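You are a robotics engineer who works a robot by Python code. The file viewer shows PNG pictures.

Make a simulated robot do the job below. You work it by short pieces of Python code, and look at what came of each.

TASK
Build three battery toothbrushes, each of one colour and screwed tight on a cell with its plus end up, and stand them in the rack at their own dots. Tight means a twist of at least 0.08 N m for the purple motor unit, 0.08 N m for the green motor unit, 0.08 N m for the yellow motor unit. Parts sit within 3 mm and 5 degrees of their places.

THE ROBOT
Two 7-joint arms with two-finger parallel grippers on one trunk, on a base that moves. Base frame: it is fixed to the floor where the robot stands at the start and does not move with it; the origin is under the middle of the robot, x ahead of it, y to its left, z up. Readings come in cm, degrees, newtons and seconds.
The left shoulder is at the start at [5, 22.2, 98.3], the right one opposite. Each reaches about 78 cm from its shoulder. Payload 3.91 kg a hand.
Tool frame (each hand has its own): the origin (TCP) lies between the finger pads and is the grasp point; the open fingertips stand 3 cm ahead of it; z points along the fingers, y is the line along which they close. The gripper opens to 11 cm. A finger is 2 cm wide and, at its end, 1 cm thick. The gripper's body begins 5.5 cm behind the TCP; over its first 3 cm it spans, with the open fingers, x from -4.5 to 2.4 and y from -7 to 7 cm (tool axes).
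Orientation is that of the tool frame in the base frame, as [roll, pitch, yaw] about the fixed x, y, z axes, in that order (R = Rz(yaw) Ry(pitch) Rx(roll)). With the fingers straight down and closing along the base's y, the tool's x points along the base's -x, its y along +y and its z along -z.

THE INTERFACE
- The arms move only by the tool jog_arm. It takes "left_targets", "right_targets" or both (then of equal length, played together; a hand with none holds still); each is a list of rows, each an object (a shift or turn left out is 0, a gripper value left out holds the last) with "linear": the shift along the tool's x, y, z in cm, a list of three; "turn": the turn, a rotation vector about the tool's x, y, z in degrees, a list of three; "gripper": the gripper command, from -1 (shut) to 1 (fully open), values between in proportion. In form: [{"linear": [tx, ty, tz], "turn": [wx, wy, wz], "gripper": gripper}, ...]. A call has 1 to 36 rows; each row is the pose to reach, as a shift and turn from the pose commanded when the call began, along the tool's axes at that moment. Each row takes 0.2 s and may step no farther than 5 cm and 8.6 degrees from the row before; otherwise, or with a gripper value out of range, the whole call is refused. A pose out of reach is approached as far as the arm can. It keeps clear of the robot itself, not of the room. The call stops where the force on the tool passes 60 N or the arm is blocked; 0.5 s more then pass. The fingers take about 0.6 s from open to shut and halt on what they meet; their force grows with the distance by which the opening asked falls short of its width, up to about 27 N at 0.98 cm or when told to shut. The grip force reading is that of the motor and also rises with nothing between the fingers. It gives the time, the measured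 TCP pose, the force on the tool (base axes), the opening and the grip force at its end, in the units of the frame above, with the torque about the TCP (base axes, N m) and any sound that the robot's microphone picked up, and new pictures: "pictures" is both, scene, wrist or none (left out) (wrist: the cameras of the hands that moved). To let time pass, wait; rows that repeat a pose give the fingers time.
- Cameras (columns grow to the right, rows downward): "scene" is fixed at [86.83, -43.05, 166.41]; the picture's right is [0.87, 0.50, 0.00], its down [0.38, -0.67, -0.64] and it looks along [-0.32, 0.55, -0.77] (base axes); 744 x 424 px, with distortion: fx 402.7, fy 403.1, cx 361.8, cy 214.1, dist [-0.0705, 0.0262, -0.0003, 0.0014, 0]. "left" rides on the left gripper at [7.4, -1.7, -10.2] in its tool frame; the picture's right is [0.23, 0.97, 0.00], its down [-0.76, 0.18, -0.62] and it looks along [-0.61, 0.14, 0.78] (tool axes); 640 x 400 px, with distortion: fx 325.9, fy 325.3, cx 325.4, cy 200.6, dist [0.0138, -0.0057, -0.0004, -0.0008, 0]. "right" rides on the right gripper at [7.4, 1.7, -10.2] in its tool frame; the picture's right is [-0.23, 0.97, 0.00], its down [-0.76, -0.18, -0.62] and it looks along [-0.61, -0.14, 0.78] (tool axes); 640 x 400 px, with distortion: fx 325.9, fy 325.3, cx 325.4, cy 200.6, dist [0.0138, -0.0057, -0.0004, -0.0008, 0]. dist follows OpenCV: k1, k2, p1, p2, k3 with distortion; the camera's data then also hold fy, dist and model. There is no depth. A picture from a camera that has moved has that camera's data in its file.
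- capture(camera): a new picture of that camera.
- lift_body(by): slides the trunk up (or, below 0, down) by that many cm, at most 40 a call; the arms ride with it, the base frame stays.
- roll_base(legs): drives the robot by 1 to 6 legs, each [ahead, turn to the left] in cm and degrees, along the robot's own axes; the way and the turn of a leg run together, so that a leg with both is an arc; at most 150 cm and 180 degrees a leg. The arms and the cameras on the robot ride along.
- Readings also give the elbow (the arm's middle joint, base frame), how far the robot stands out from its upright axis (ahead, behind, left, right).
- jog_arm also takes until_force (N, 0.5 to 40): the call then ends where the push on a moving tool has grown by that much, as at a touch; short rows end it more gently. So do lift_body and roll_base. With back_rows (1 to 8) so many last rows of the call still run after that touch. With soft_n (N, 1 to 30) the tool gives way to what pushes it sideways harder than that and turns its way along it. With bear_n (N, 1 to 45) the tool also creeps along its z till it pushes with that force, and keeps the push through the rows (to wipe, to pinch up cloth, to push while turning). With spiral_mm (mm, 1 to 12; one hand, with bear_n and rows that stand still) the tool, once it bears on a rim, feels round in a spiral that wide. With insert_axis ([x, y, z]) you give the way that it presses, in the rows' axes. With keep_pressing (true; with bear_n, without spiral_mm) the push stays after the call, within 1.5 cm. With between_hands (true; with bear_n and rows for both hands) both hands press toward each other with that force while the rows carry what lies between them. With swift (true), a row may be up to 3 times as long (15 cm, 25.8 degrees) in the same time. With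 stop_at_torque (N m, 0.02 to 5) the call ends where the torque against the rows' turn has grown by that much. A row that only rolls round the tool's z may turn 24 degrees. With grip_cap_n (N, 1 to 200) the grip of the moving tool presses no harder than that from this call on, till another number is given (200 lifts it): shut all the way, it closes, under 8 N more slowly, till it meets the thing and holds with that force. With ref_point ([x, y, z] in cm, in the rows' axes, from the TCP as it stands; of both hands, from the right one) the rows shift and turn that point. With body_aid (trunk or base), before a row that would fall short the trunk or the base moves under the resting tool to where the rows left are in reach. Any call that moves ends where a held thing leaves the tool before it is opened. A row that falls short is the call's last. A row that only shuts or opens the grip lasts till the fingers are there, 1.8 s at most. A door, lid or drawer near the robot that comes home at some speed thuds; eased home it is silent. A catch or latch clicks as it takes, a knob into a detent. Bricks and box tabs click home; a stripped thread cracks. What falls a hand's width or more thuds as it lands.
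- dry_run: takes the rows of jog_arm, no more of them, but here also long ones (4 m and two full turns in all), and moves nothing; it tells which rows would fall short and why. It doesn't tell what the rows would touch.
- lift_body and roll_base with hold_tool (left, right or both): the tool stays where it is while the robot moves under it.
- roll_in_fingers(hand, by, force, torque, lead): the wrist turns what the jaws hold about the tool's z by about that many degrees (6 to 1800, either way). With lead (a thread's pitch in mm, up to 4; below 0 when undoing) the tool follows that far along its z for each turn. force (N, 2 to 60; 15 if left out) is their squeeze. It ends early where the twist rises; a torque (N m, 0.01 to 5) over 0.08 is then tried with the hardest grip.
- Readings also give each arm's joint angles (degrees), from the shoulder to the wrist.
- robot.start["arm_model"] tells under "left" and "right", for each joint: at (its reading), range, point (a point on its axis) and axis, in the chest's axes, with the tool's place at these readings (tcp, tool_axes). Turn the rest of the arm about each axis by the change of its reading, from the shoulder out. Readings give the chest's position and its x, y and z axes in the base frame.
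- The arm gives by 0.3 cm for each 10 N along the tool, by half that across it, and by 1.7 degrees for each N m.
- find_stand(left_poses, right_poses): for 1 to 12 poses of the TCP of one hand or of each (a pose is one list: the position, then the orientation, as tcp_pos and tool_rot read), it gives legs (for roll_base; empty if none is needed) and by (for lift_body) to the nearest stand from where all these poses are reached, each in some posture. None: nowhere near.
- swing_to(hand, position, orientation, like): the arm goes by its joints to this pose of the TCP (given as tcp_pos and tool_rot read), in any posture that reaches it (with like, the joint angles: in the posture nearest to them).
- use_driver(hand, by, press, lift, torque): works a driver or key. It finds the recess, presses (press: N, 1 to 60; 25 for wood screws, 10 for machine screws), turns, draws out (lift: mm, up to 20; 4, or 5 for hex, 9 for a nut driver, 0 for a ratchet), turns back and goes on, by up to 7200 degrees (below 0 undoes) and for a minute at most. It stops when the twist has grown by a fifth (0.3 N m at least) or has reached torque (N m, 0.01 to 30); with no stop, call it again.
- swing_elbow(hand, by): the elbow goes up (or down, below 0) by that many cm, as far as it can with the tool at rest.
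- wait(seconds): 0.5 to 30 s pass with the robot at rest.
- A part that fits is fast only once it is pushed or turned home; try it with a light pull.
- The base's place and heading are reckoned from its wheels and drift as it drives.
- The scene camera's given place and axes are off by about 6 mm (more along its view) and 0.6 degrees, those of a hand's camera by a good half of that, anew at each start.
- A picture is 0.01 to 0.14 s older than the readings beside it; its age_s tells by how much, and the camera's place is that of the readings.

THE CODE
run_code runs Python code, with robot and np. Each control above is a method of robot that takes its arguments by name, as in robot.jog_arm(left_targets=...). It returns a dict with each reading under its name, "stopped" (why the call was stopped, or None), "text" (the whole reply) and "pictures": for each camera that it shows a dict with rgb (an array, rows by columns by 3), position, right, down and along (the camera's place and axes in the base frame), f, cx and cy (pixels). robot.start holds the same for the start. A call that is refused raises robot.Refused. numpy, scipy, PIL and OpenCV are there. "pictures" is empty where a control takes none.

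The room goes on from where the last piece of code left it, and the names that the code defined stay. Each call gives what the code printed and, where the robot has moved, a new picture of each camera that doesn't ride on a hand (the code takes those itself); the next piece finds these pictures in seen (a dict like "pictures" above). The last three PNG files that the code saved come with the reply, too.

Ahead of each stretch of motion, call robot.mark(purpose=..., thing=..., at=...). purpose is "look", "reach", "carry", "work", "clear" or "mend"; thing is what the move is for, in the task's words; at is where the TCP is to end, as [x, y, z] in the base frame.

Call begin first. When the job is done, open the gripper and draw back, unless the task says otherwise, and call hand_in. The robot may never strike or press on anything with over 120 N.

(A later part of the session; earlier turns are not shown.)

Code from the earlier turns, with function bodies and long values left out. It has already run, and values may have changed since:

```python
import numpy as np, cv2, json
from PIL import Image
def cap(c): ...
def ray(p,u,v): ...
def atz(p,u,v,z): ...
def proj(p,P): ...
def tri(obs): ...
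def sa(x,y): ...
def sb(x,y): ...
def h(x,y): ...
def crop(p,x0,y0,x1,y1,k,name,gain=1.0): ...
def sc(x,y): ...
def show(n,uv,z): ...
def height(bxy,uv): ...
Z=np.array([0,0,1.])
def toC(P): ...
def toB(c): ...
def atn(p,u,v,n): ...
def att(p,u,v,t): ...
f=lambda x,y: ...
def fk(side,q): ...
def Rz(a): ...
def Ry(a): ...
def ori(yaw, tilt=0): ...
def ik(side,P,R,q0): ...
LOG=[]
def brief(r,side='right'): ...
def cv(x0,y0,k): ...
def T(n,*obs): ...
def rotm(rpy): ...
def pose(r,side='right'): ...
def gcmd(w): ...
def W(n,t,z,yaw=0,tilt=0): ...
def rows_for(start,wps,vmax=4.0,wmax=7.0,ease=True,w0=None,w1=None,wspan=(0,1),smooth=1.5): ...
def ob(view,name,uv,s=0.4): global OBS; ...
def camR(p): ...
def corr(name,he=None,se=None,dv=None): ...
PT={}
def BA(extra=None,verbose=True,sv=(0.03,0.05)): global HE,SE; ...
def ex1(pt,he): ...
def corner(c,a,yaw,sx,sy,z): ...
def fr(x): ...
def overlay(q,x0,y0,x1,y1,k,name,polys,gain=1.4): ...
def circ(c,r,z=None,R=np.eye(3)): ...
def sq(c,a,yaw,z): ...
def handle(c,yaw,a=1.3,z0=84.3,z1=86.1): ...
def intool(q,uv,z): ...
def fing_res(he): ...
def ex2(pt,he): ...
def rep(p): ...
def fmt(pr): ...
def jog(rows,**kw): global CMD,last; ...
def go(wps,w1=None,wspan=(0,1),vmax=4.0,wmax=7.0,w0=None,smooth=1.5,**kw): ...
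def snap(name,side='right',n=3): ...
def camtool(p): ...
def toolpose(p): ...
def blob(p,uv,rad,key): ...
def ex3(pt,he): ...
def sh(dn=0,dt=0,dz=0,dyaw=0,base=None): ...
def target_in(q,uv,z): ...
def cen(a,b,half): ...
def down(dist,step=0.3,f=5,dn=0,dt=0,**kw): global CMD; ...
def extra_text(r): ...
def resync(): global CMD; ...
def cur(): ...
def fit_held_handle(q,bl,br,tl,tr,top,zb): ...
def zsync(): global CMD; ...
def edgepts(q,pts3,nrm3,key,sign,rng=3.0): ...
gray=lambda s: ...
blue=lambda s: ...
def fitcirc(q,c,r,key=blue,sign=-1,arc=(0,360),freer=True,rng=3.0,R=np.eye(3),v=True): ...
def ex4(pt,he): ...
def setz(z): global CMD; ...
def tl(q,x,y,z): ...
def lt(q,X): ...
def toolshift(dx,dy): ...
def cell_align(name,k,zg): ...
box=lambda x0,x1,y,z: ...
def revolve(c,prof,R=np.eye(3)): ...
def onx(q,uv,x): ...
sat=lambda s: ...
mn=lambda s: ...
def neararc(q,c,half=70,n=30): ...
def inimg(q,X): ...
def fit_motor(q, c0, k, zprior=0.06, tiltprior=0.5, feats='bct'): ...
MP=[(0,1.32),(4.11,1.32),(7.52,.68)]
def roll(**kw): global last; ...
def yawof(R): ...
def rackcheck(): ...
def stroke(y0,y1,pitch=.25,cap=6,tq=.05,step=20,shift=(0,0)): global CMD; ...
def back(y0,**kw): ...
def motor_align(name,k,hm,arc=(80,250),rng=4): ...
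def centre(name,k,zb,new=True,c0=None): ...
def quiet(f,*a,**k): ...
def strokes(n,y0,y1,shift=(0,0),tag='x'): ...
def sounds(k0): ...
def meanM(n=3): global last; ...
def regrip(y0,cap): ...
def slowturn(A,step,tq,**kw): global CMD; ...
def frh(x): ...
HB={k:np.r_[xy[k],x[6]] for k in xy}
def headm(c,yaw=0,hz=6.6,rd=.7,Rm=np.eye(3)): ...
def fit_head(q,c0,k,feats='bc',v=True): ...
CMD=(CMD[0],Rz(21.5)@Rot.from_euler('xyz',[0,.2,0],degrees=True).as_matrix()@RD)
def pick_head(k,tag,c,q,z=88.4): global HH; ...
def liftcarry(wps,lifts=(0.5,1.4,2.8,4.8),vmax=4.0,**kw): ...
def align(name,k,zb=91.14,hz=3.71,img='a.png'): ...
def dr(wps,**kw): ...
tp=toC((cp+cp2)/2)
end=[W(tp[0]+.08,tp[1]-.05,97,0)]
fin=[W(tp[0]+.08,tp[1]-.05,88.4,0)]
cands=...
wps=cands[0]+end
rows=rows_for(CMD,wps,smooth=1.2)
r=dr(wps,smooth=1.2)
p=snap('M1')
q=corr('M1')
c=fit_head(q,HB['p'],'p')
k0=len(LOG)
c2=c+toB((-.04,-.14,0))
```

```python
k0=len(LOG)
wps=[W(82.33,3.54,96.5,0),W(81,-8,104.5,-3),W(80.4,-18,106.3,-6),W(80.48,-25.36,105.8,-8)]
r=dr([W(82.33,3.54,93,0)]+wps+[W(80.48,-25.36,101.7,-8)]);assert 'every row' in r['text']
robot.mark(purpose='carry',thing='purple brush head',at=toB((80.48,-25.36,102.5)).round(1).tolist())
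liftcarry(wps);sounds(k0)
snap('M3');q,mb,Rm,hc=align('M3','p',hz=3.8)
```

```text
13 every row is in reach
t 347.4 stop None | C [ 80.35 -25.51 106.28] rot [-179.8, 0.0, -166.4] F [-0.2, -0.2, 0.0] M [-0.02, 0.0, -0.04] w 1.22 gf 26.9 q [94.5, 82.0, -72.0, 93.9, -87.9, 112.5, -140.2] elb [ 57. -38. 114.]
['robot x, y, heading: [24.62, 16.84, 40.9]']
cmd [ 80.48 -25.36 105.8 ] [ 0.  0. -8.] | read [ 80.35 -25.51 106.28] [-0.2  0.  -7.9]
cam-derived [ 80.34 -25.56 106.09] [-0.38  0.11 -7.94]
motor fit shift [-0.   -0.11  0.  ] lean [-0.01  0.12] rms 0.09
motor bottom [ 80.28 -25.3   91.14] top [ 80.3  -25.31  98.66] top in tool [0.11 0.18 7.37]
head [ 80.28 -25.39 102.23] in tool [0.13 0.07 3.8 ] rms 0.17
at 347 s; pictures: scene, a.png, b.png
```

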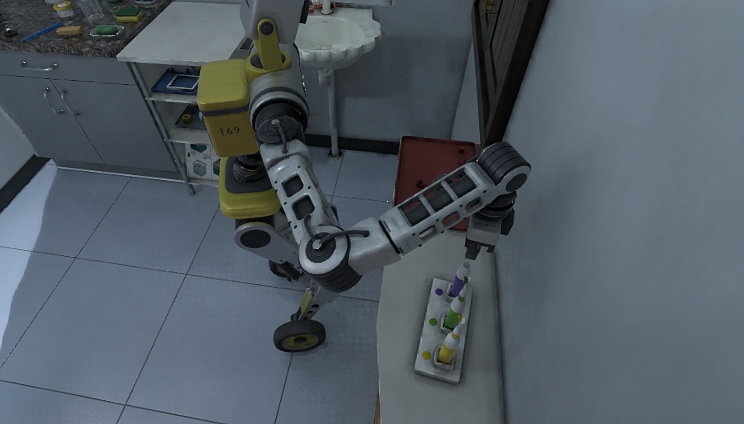

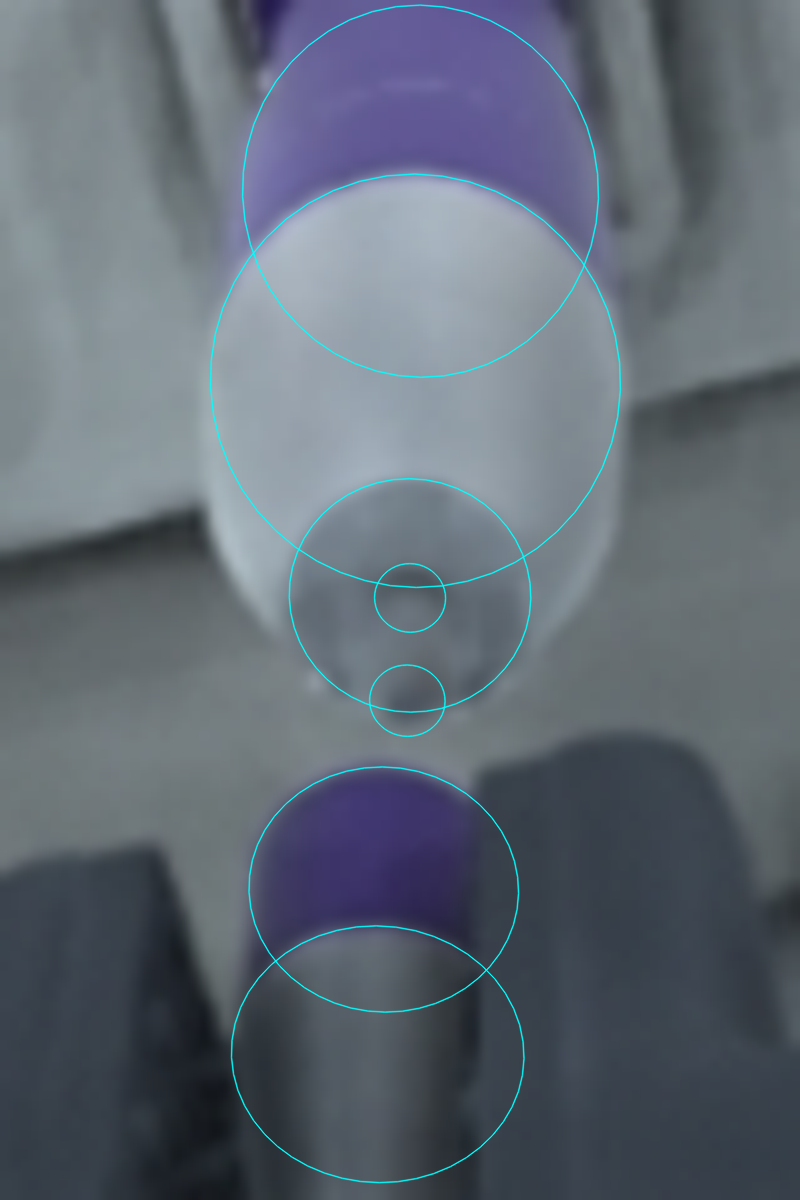

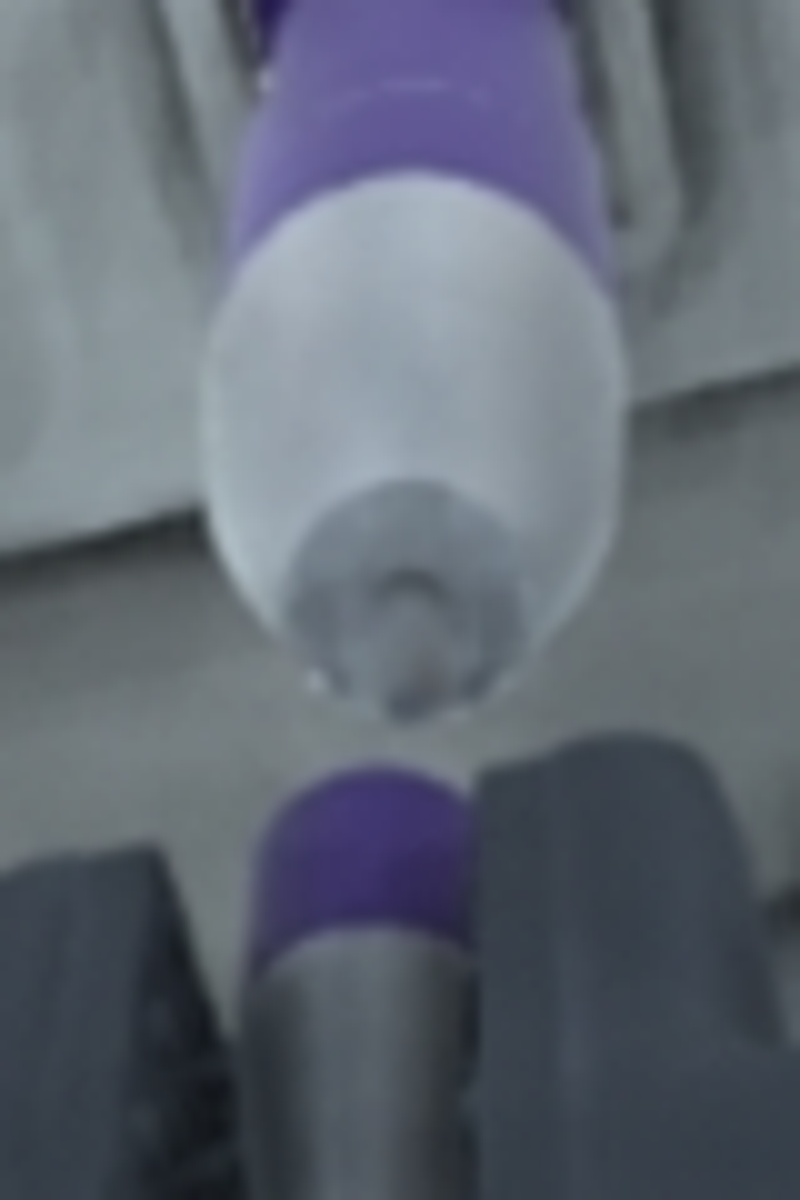

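```python
k0=len(LOG)
go([sh(dz=-1.8,**toolshift(0.0,.09))],vmax=.8)
snap('M4');q,mb,Rm,hc=align('M4','p',hz=3.8)
e=(lt(q,mb+Rm@[0,0,8.5])-lt(q,hc))[:2];print('err',e)
assert np.abs(e).max()<.13
r=down(2.4,step=.2,f=13,**toolshift(*(e*.8)));sounds(k0)
p=snap('M5');crop(p,270,30,370,170,8,'b.png',1.4)
```

```text
t 348.5 stop None | C [ 80.38 -25.35 104.34] rot [-179.7, 0.0, -166.4] F [0.1, 0.6, 0.5] M [0.04, 0.02, -0.01] w 1.22 gf 27.4 q [92.3, 82.9, -73.0, 95.2, -88.1, 109.3, -139.9] elb [ 56. -38. 114.]
['robot x, y, heading: [24.62, 16.84, 40.9]']
cmd [ 80.49 -25.27 104.  ] [ 0.  0. -8.] | read [ 80.38 -25.35 104.34] [-0.3 -0.  -7.9]
cam-derived [ 80.43 -25.37 104.38] [-0.25  0.11 -7.92]
motor fit shift [0.05 0.02 0.  ] lean [0.03 0.12] rms 0.1
motor bottom [ 80.19 -25.31  91.14] top [ 80.2  -25.32  98.66] top in tool [ 0.23 -0.01  5.55]
head [ 80.31 -25.24 100.42] in tool [0.13 0.08 3.8 ] rms 0.16
err [ 0.1  -0.09]
t 351.9 stop stopped in row 13 (right hand): the force on the tool changed by as much as was asked; the commanded pose now lies on the row's line, as far along as the tool got | C [ 80.24 -25.2  102.71] rot [-179.7, 0.1, -166.4] F [0.4, -0.2, 2.0] M [0.01, 0.0, 0.0] w 1.22 gf 27.1 q [90.0, 84.0, -73.7, 96.5, -88.4, 106.4, -139.7] elb [ 56. -38. 114.]
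['robot x, y, heading: [24.62, 16.84, 40.9]', 'heard: snap']
cmd [ 80.4  -25.33 101.6 ] [ 0.  0. -8.] | read [ 80.24 -25.2  102.71] [-0.3 -0.1 -7.9]
cmd reset [ 80.4  -25.33 102.37] [ 0.  0. -8.]
cam-derived [ 80.36 -25.26 102.63] [-0.41  0.06 -7.79]
at 352 s; pictures: scene, a.png, b.png
```

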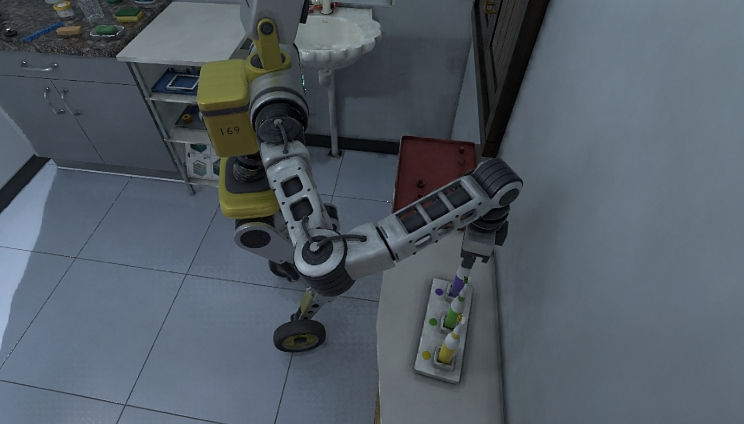

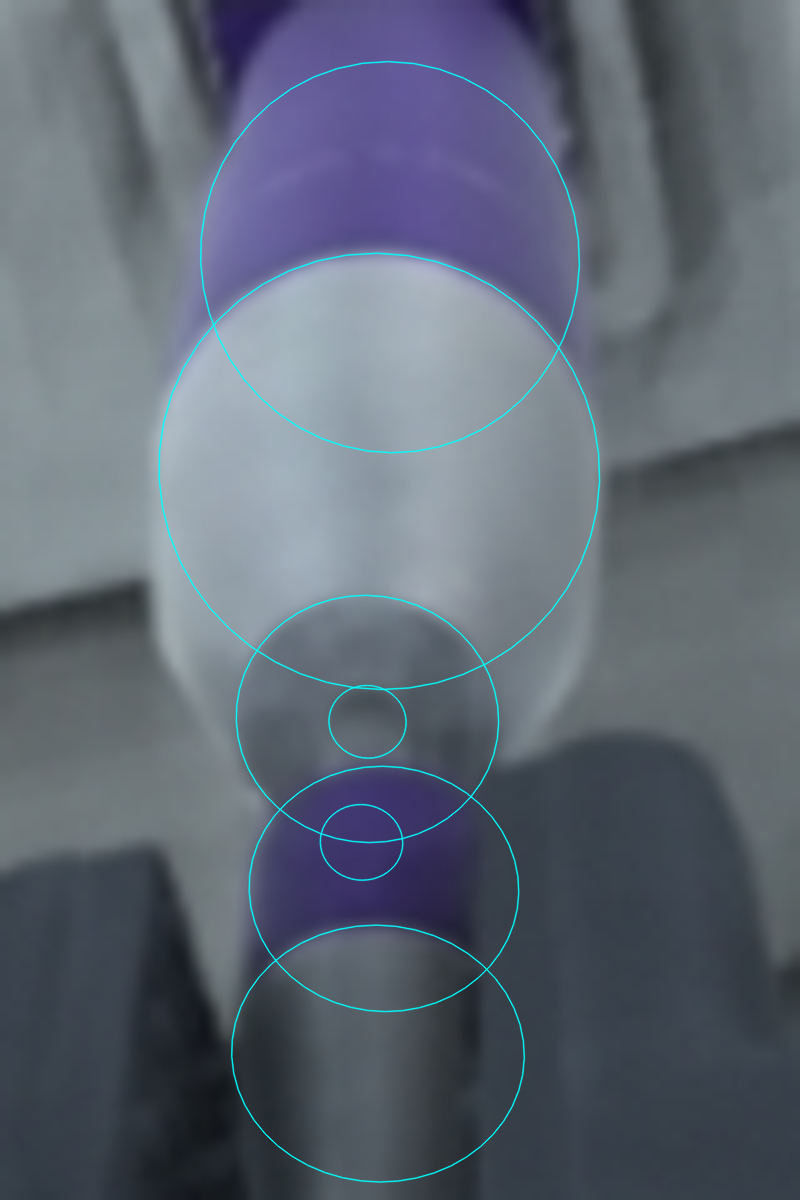

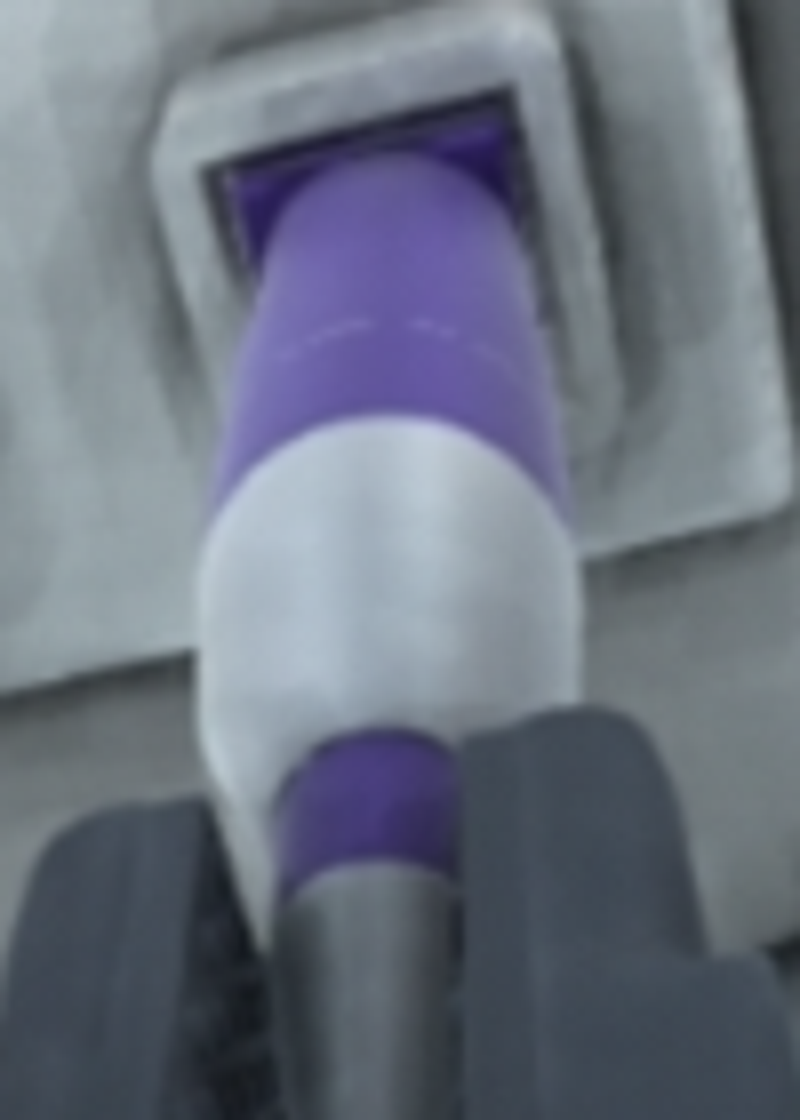

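```python
wps=[sh(dz=1.5,**toolshift(2.5,0)),sh(dz=4,**toolshift(6,0)),W(68,-27.5,113,-8)]
r=dr(wps,smooth=1.2);assert 'every row' in r['text']
rows=rows_for(CMD,wps,smooth=1.2);print([r['linear'] for r in rows])
k0=len(LOG)
robot.mark(purpose='clear',thing='purple toothbrush',at=toB((68,-27.5,113)).round(1).tolist())
jog([{'gripper':gcmd(3.2)}])
p=snap('M6');crop(p,250,30,390,270,4,'a.png',1.4)
go(wps,w1=11,wspan=(.45,1),smooth=1.2,vmax=3.2);sounds(k0)
p=snap('M7');Image.fromarray(np.clip(p['rgb']*1.3,0,255).astype('uint8')).resize((1280,800),Image.BICUBIC).save('b.png')
s=snap('S_end','scene');crop(s,370,120,520,400,4,'c.png',1.3)
```

```text
6 every row is in reach
[[1.7105, 0.0, -1.0447], [4.7016, -0.0472, -3.1013], [7.2703, -0.8414, -5.4194], [9.5176, -2.2778, -7.8987], [11.1977, -3.3657, -9.7609], [11.9817, -3.8734, -10.63]]
t 352.5 stop None | C [ 80.34 -25.3  102.62] rot [-179.6, 0.0, -166.9] F [-0.5, 0.0, -0.8] M [0.01, 0.03, 0.0] w 3.22 gf 0.1 q [89.9, 84.0, -73.7, 96.6, -88.4, 106.2, -139.2] elb [ 56. -38. 114.]
['right_mean force: [0.45, 0.02, 1.19]', 'robot x, y, heading: [24.62, 16.84, 40.9]']
cmd [ 80.4  -25.33 102.37] [ 0.  0. -8.] | read [ 80.34 -25.3  102.62] [-0.4  0.  -8.4]
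cam-derived [ 80.23 -25.2  102.61] [-0.36  0.12 -8.26]
t 355.2 stop None | C [ 67.95 -27.49 113.19] rot [-180.0, 0.2, -166.7] F [0.7, -0.4, 1.1] M [0.03, -0.04, -0.01] w 10.93 gf 0.1 q [54.8, 106.7, -23.6, 112.4, -67.1, 115.1, -135.7] elb [ 46. -41. 119.]
['robot x, y, heading: [24.62, 16.84, 40.9]']
cmd [ 68.  -27.5 113. ] [ 0.  0. -8.] | read [ 67.95 -27.49 113.19] [-0.  -0.2 -8.2]
cam-derived [ 67.86 -27.51 113.16] [-0.1  -0.18 -8.14]
at 355 s; pictures: scene, a.png, b.png, c.png
```

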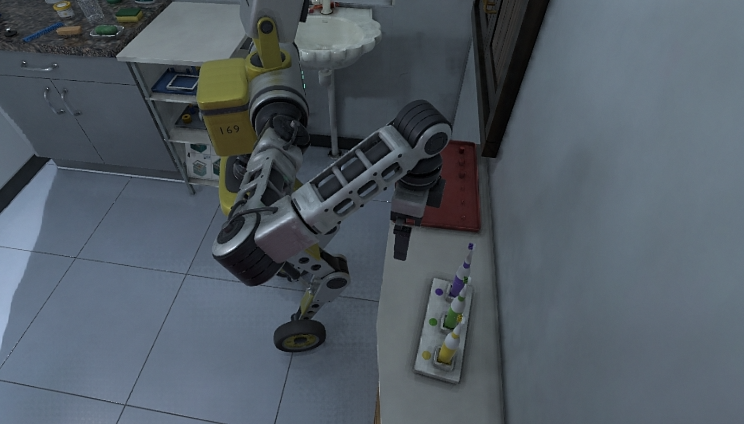

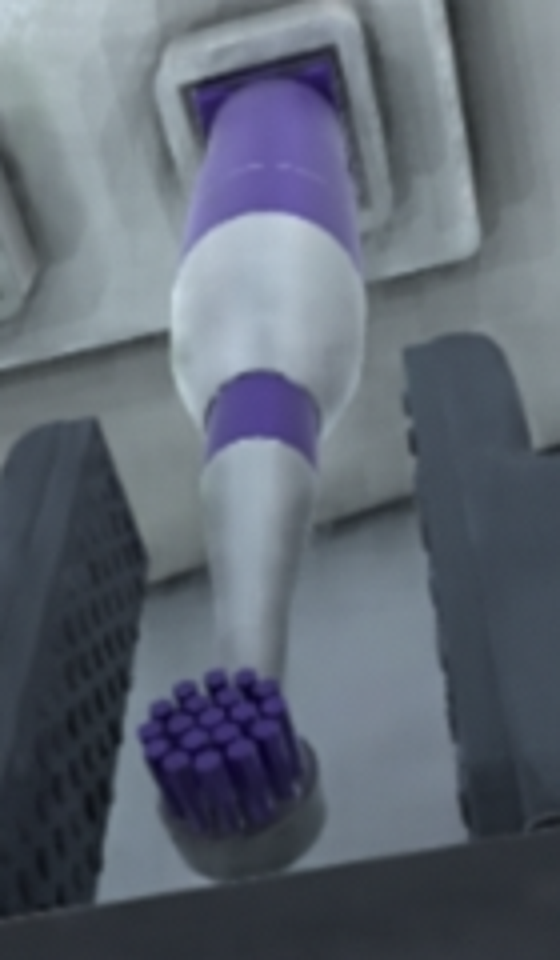

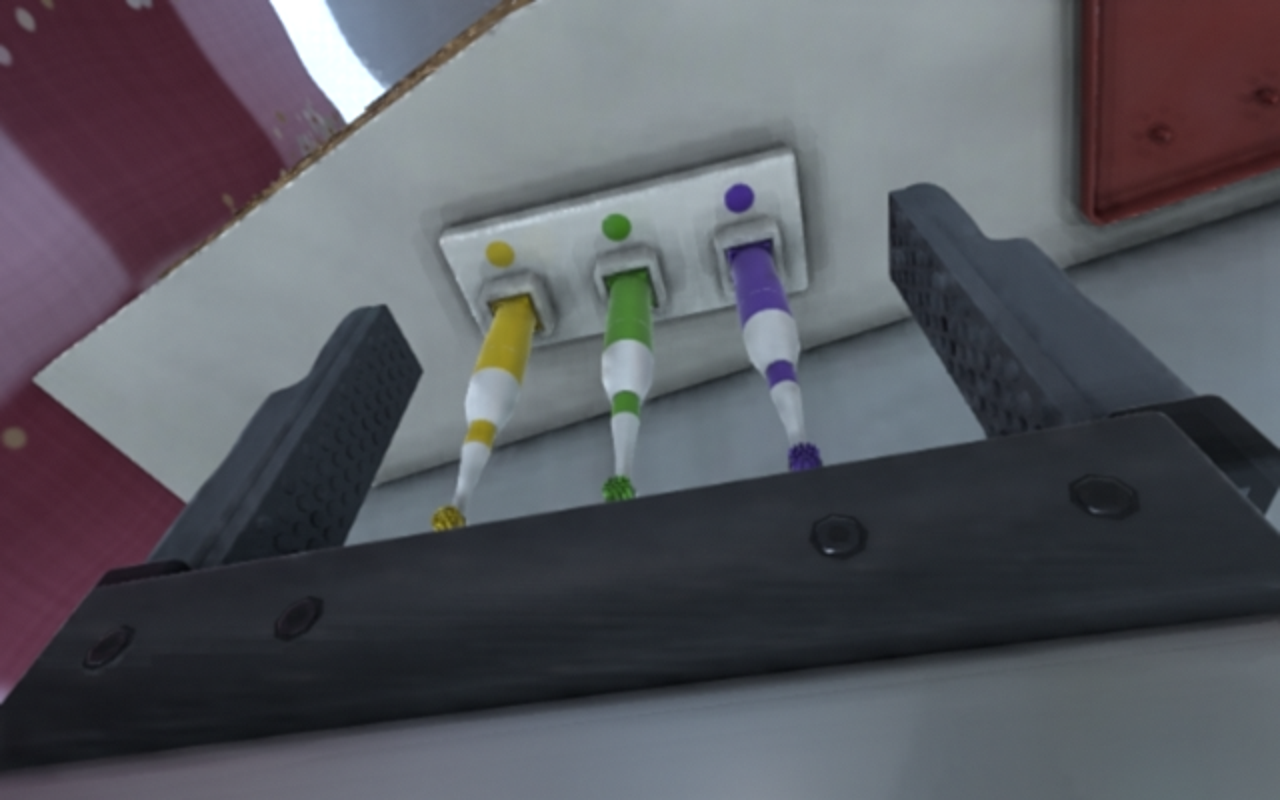

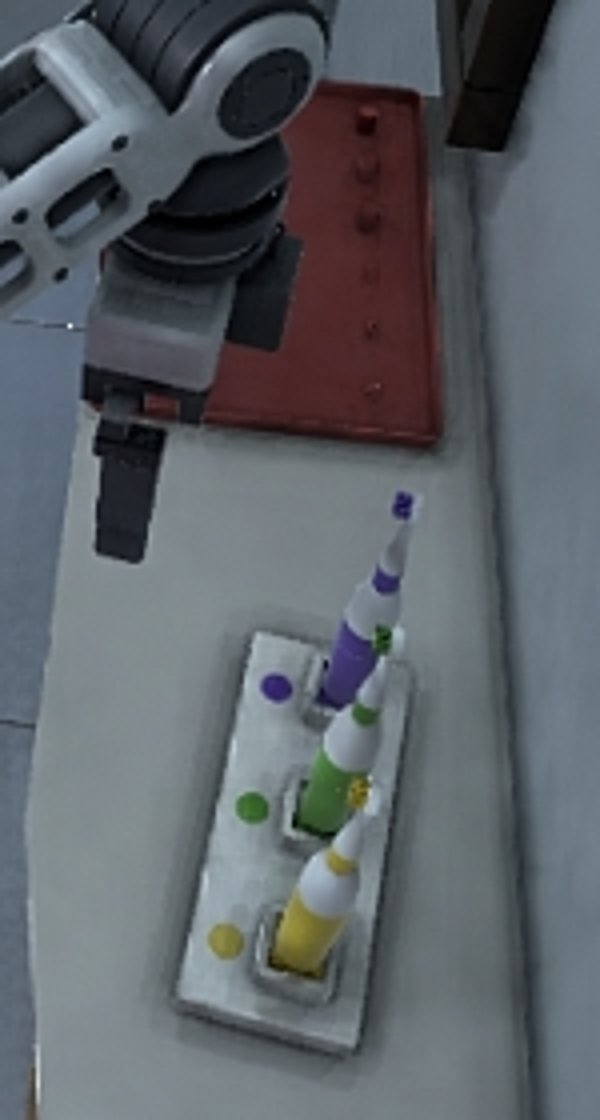

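```python
q=corr('M7');polys=[]
for k in 'ygp':
    c=np.r_[PT['s'+k][:2],91.14]
    polys+=revolve(c,MP+[(7.52+1.57,.64)])+[np.array([c+Z*z for z in (-5,0,5,10,14.5)])]
overlay(q,200,60,430,275,5,'a.png',polys,1.3);crop(q,200,60,430,275,5,'b.png',1.3)
for i,r in enumerate(LOG):
    for l in r['text'].split('\n'):
        if l.startswith('heard'): print(i,r.get('clock'),l)
try: rackcheck()
except Exception as e: print(e)
```

```text
161 320.6 heard: snap
169 338.2 heard: snap
176 351.9 heard: snap
dp [-0.06  0.01] [-0.01 -0.01  0.  ]
dg [-0.07 -0.01] [-0.01  0.    0.  ]
dy [-0.07 -0.08] [-0.02  0.01  0.  ]
at 355 s; pictures: a.png, b.png
```

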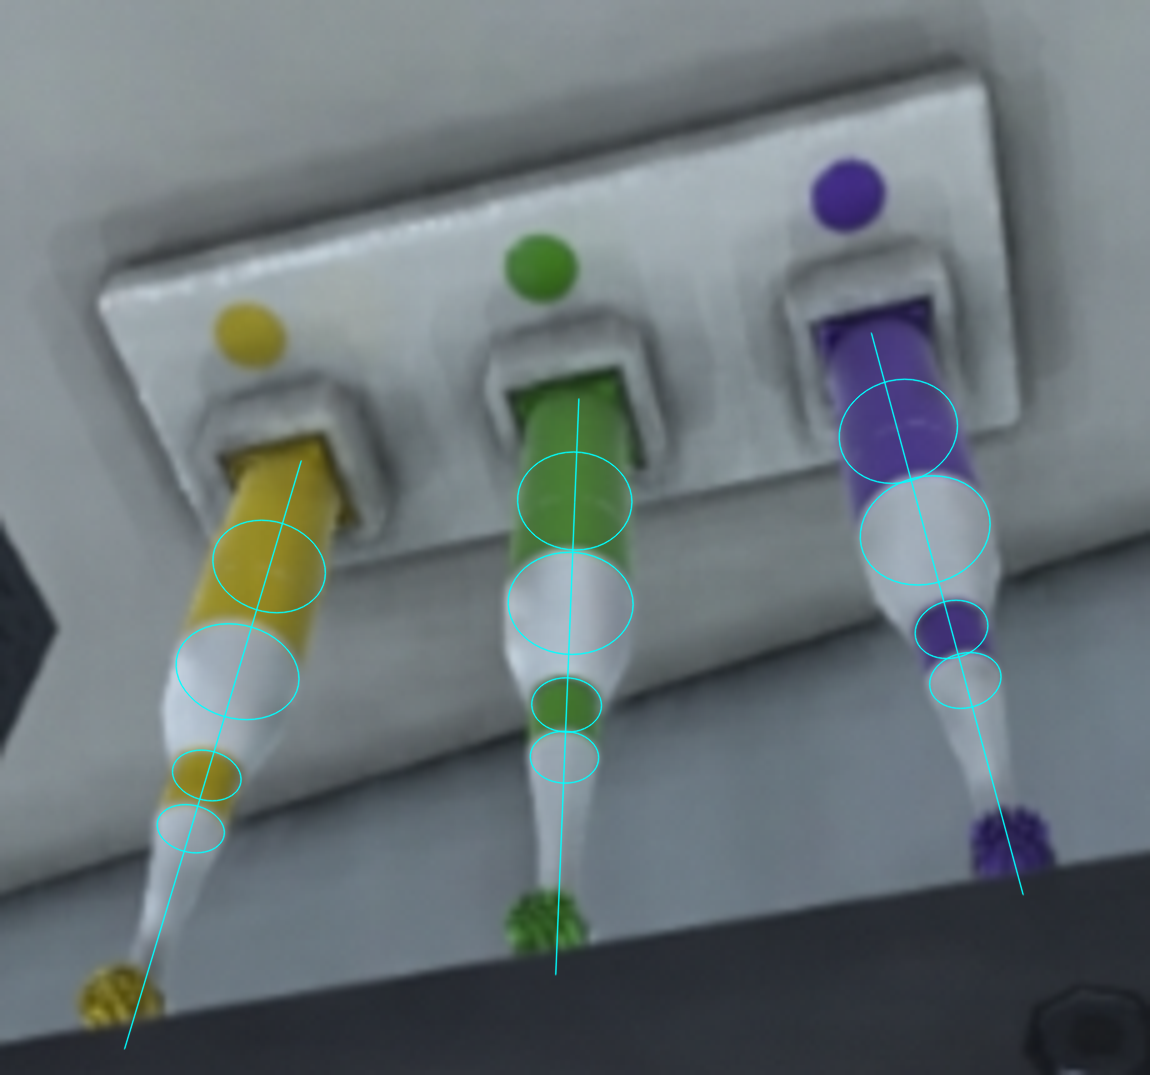

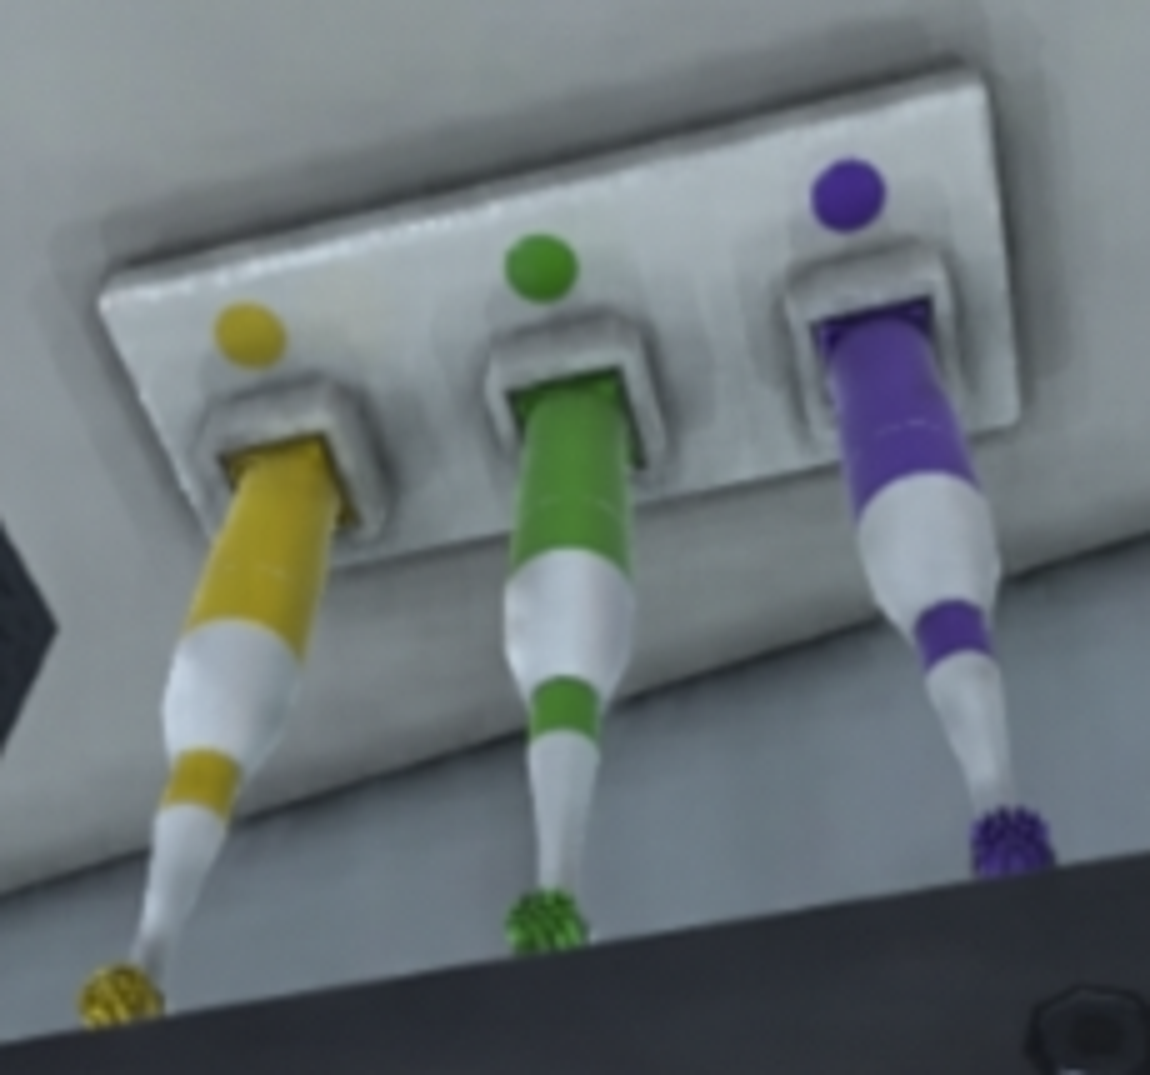

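Request:
hand_in()

```text
Handed in.
```

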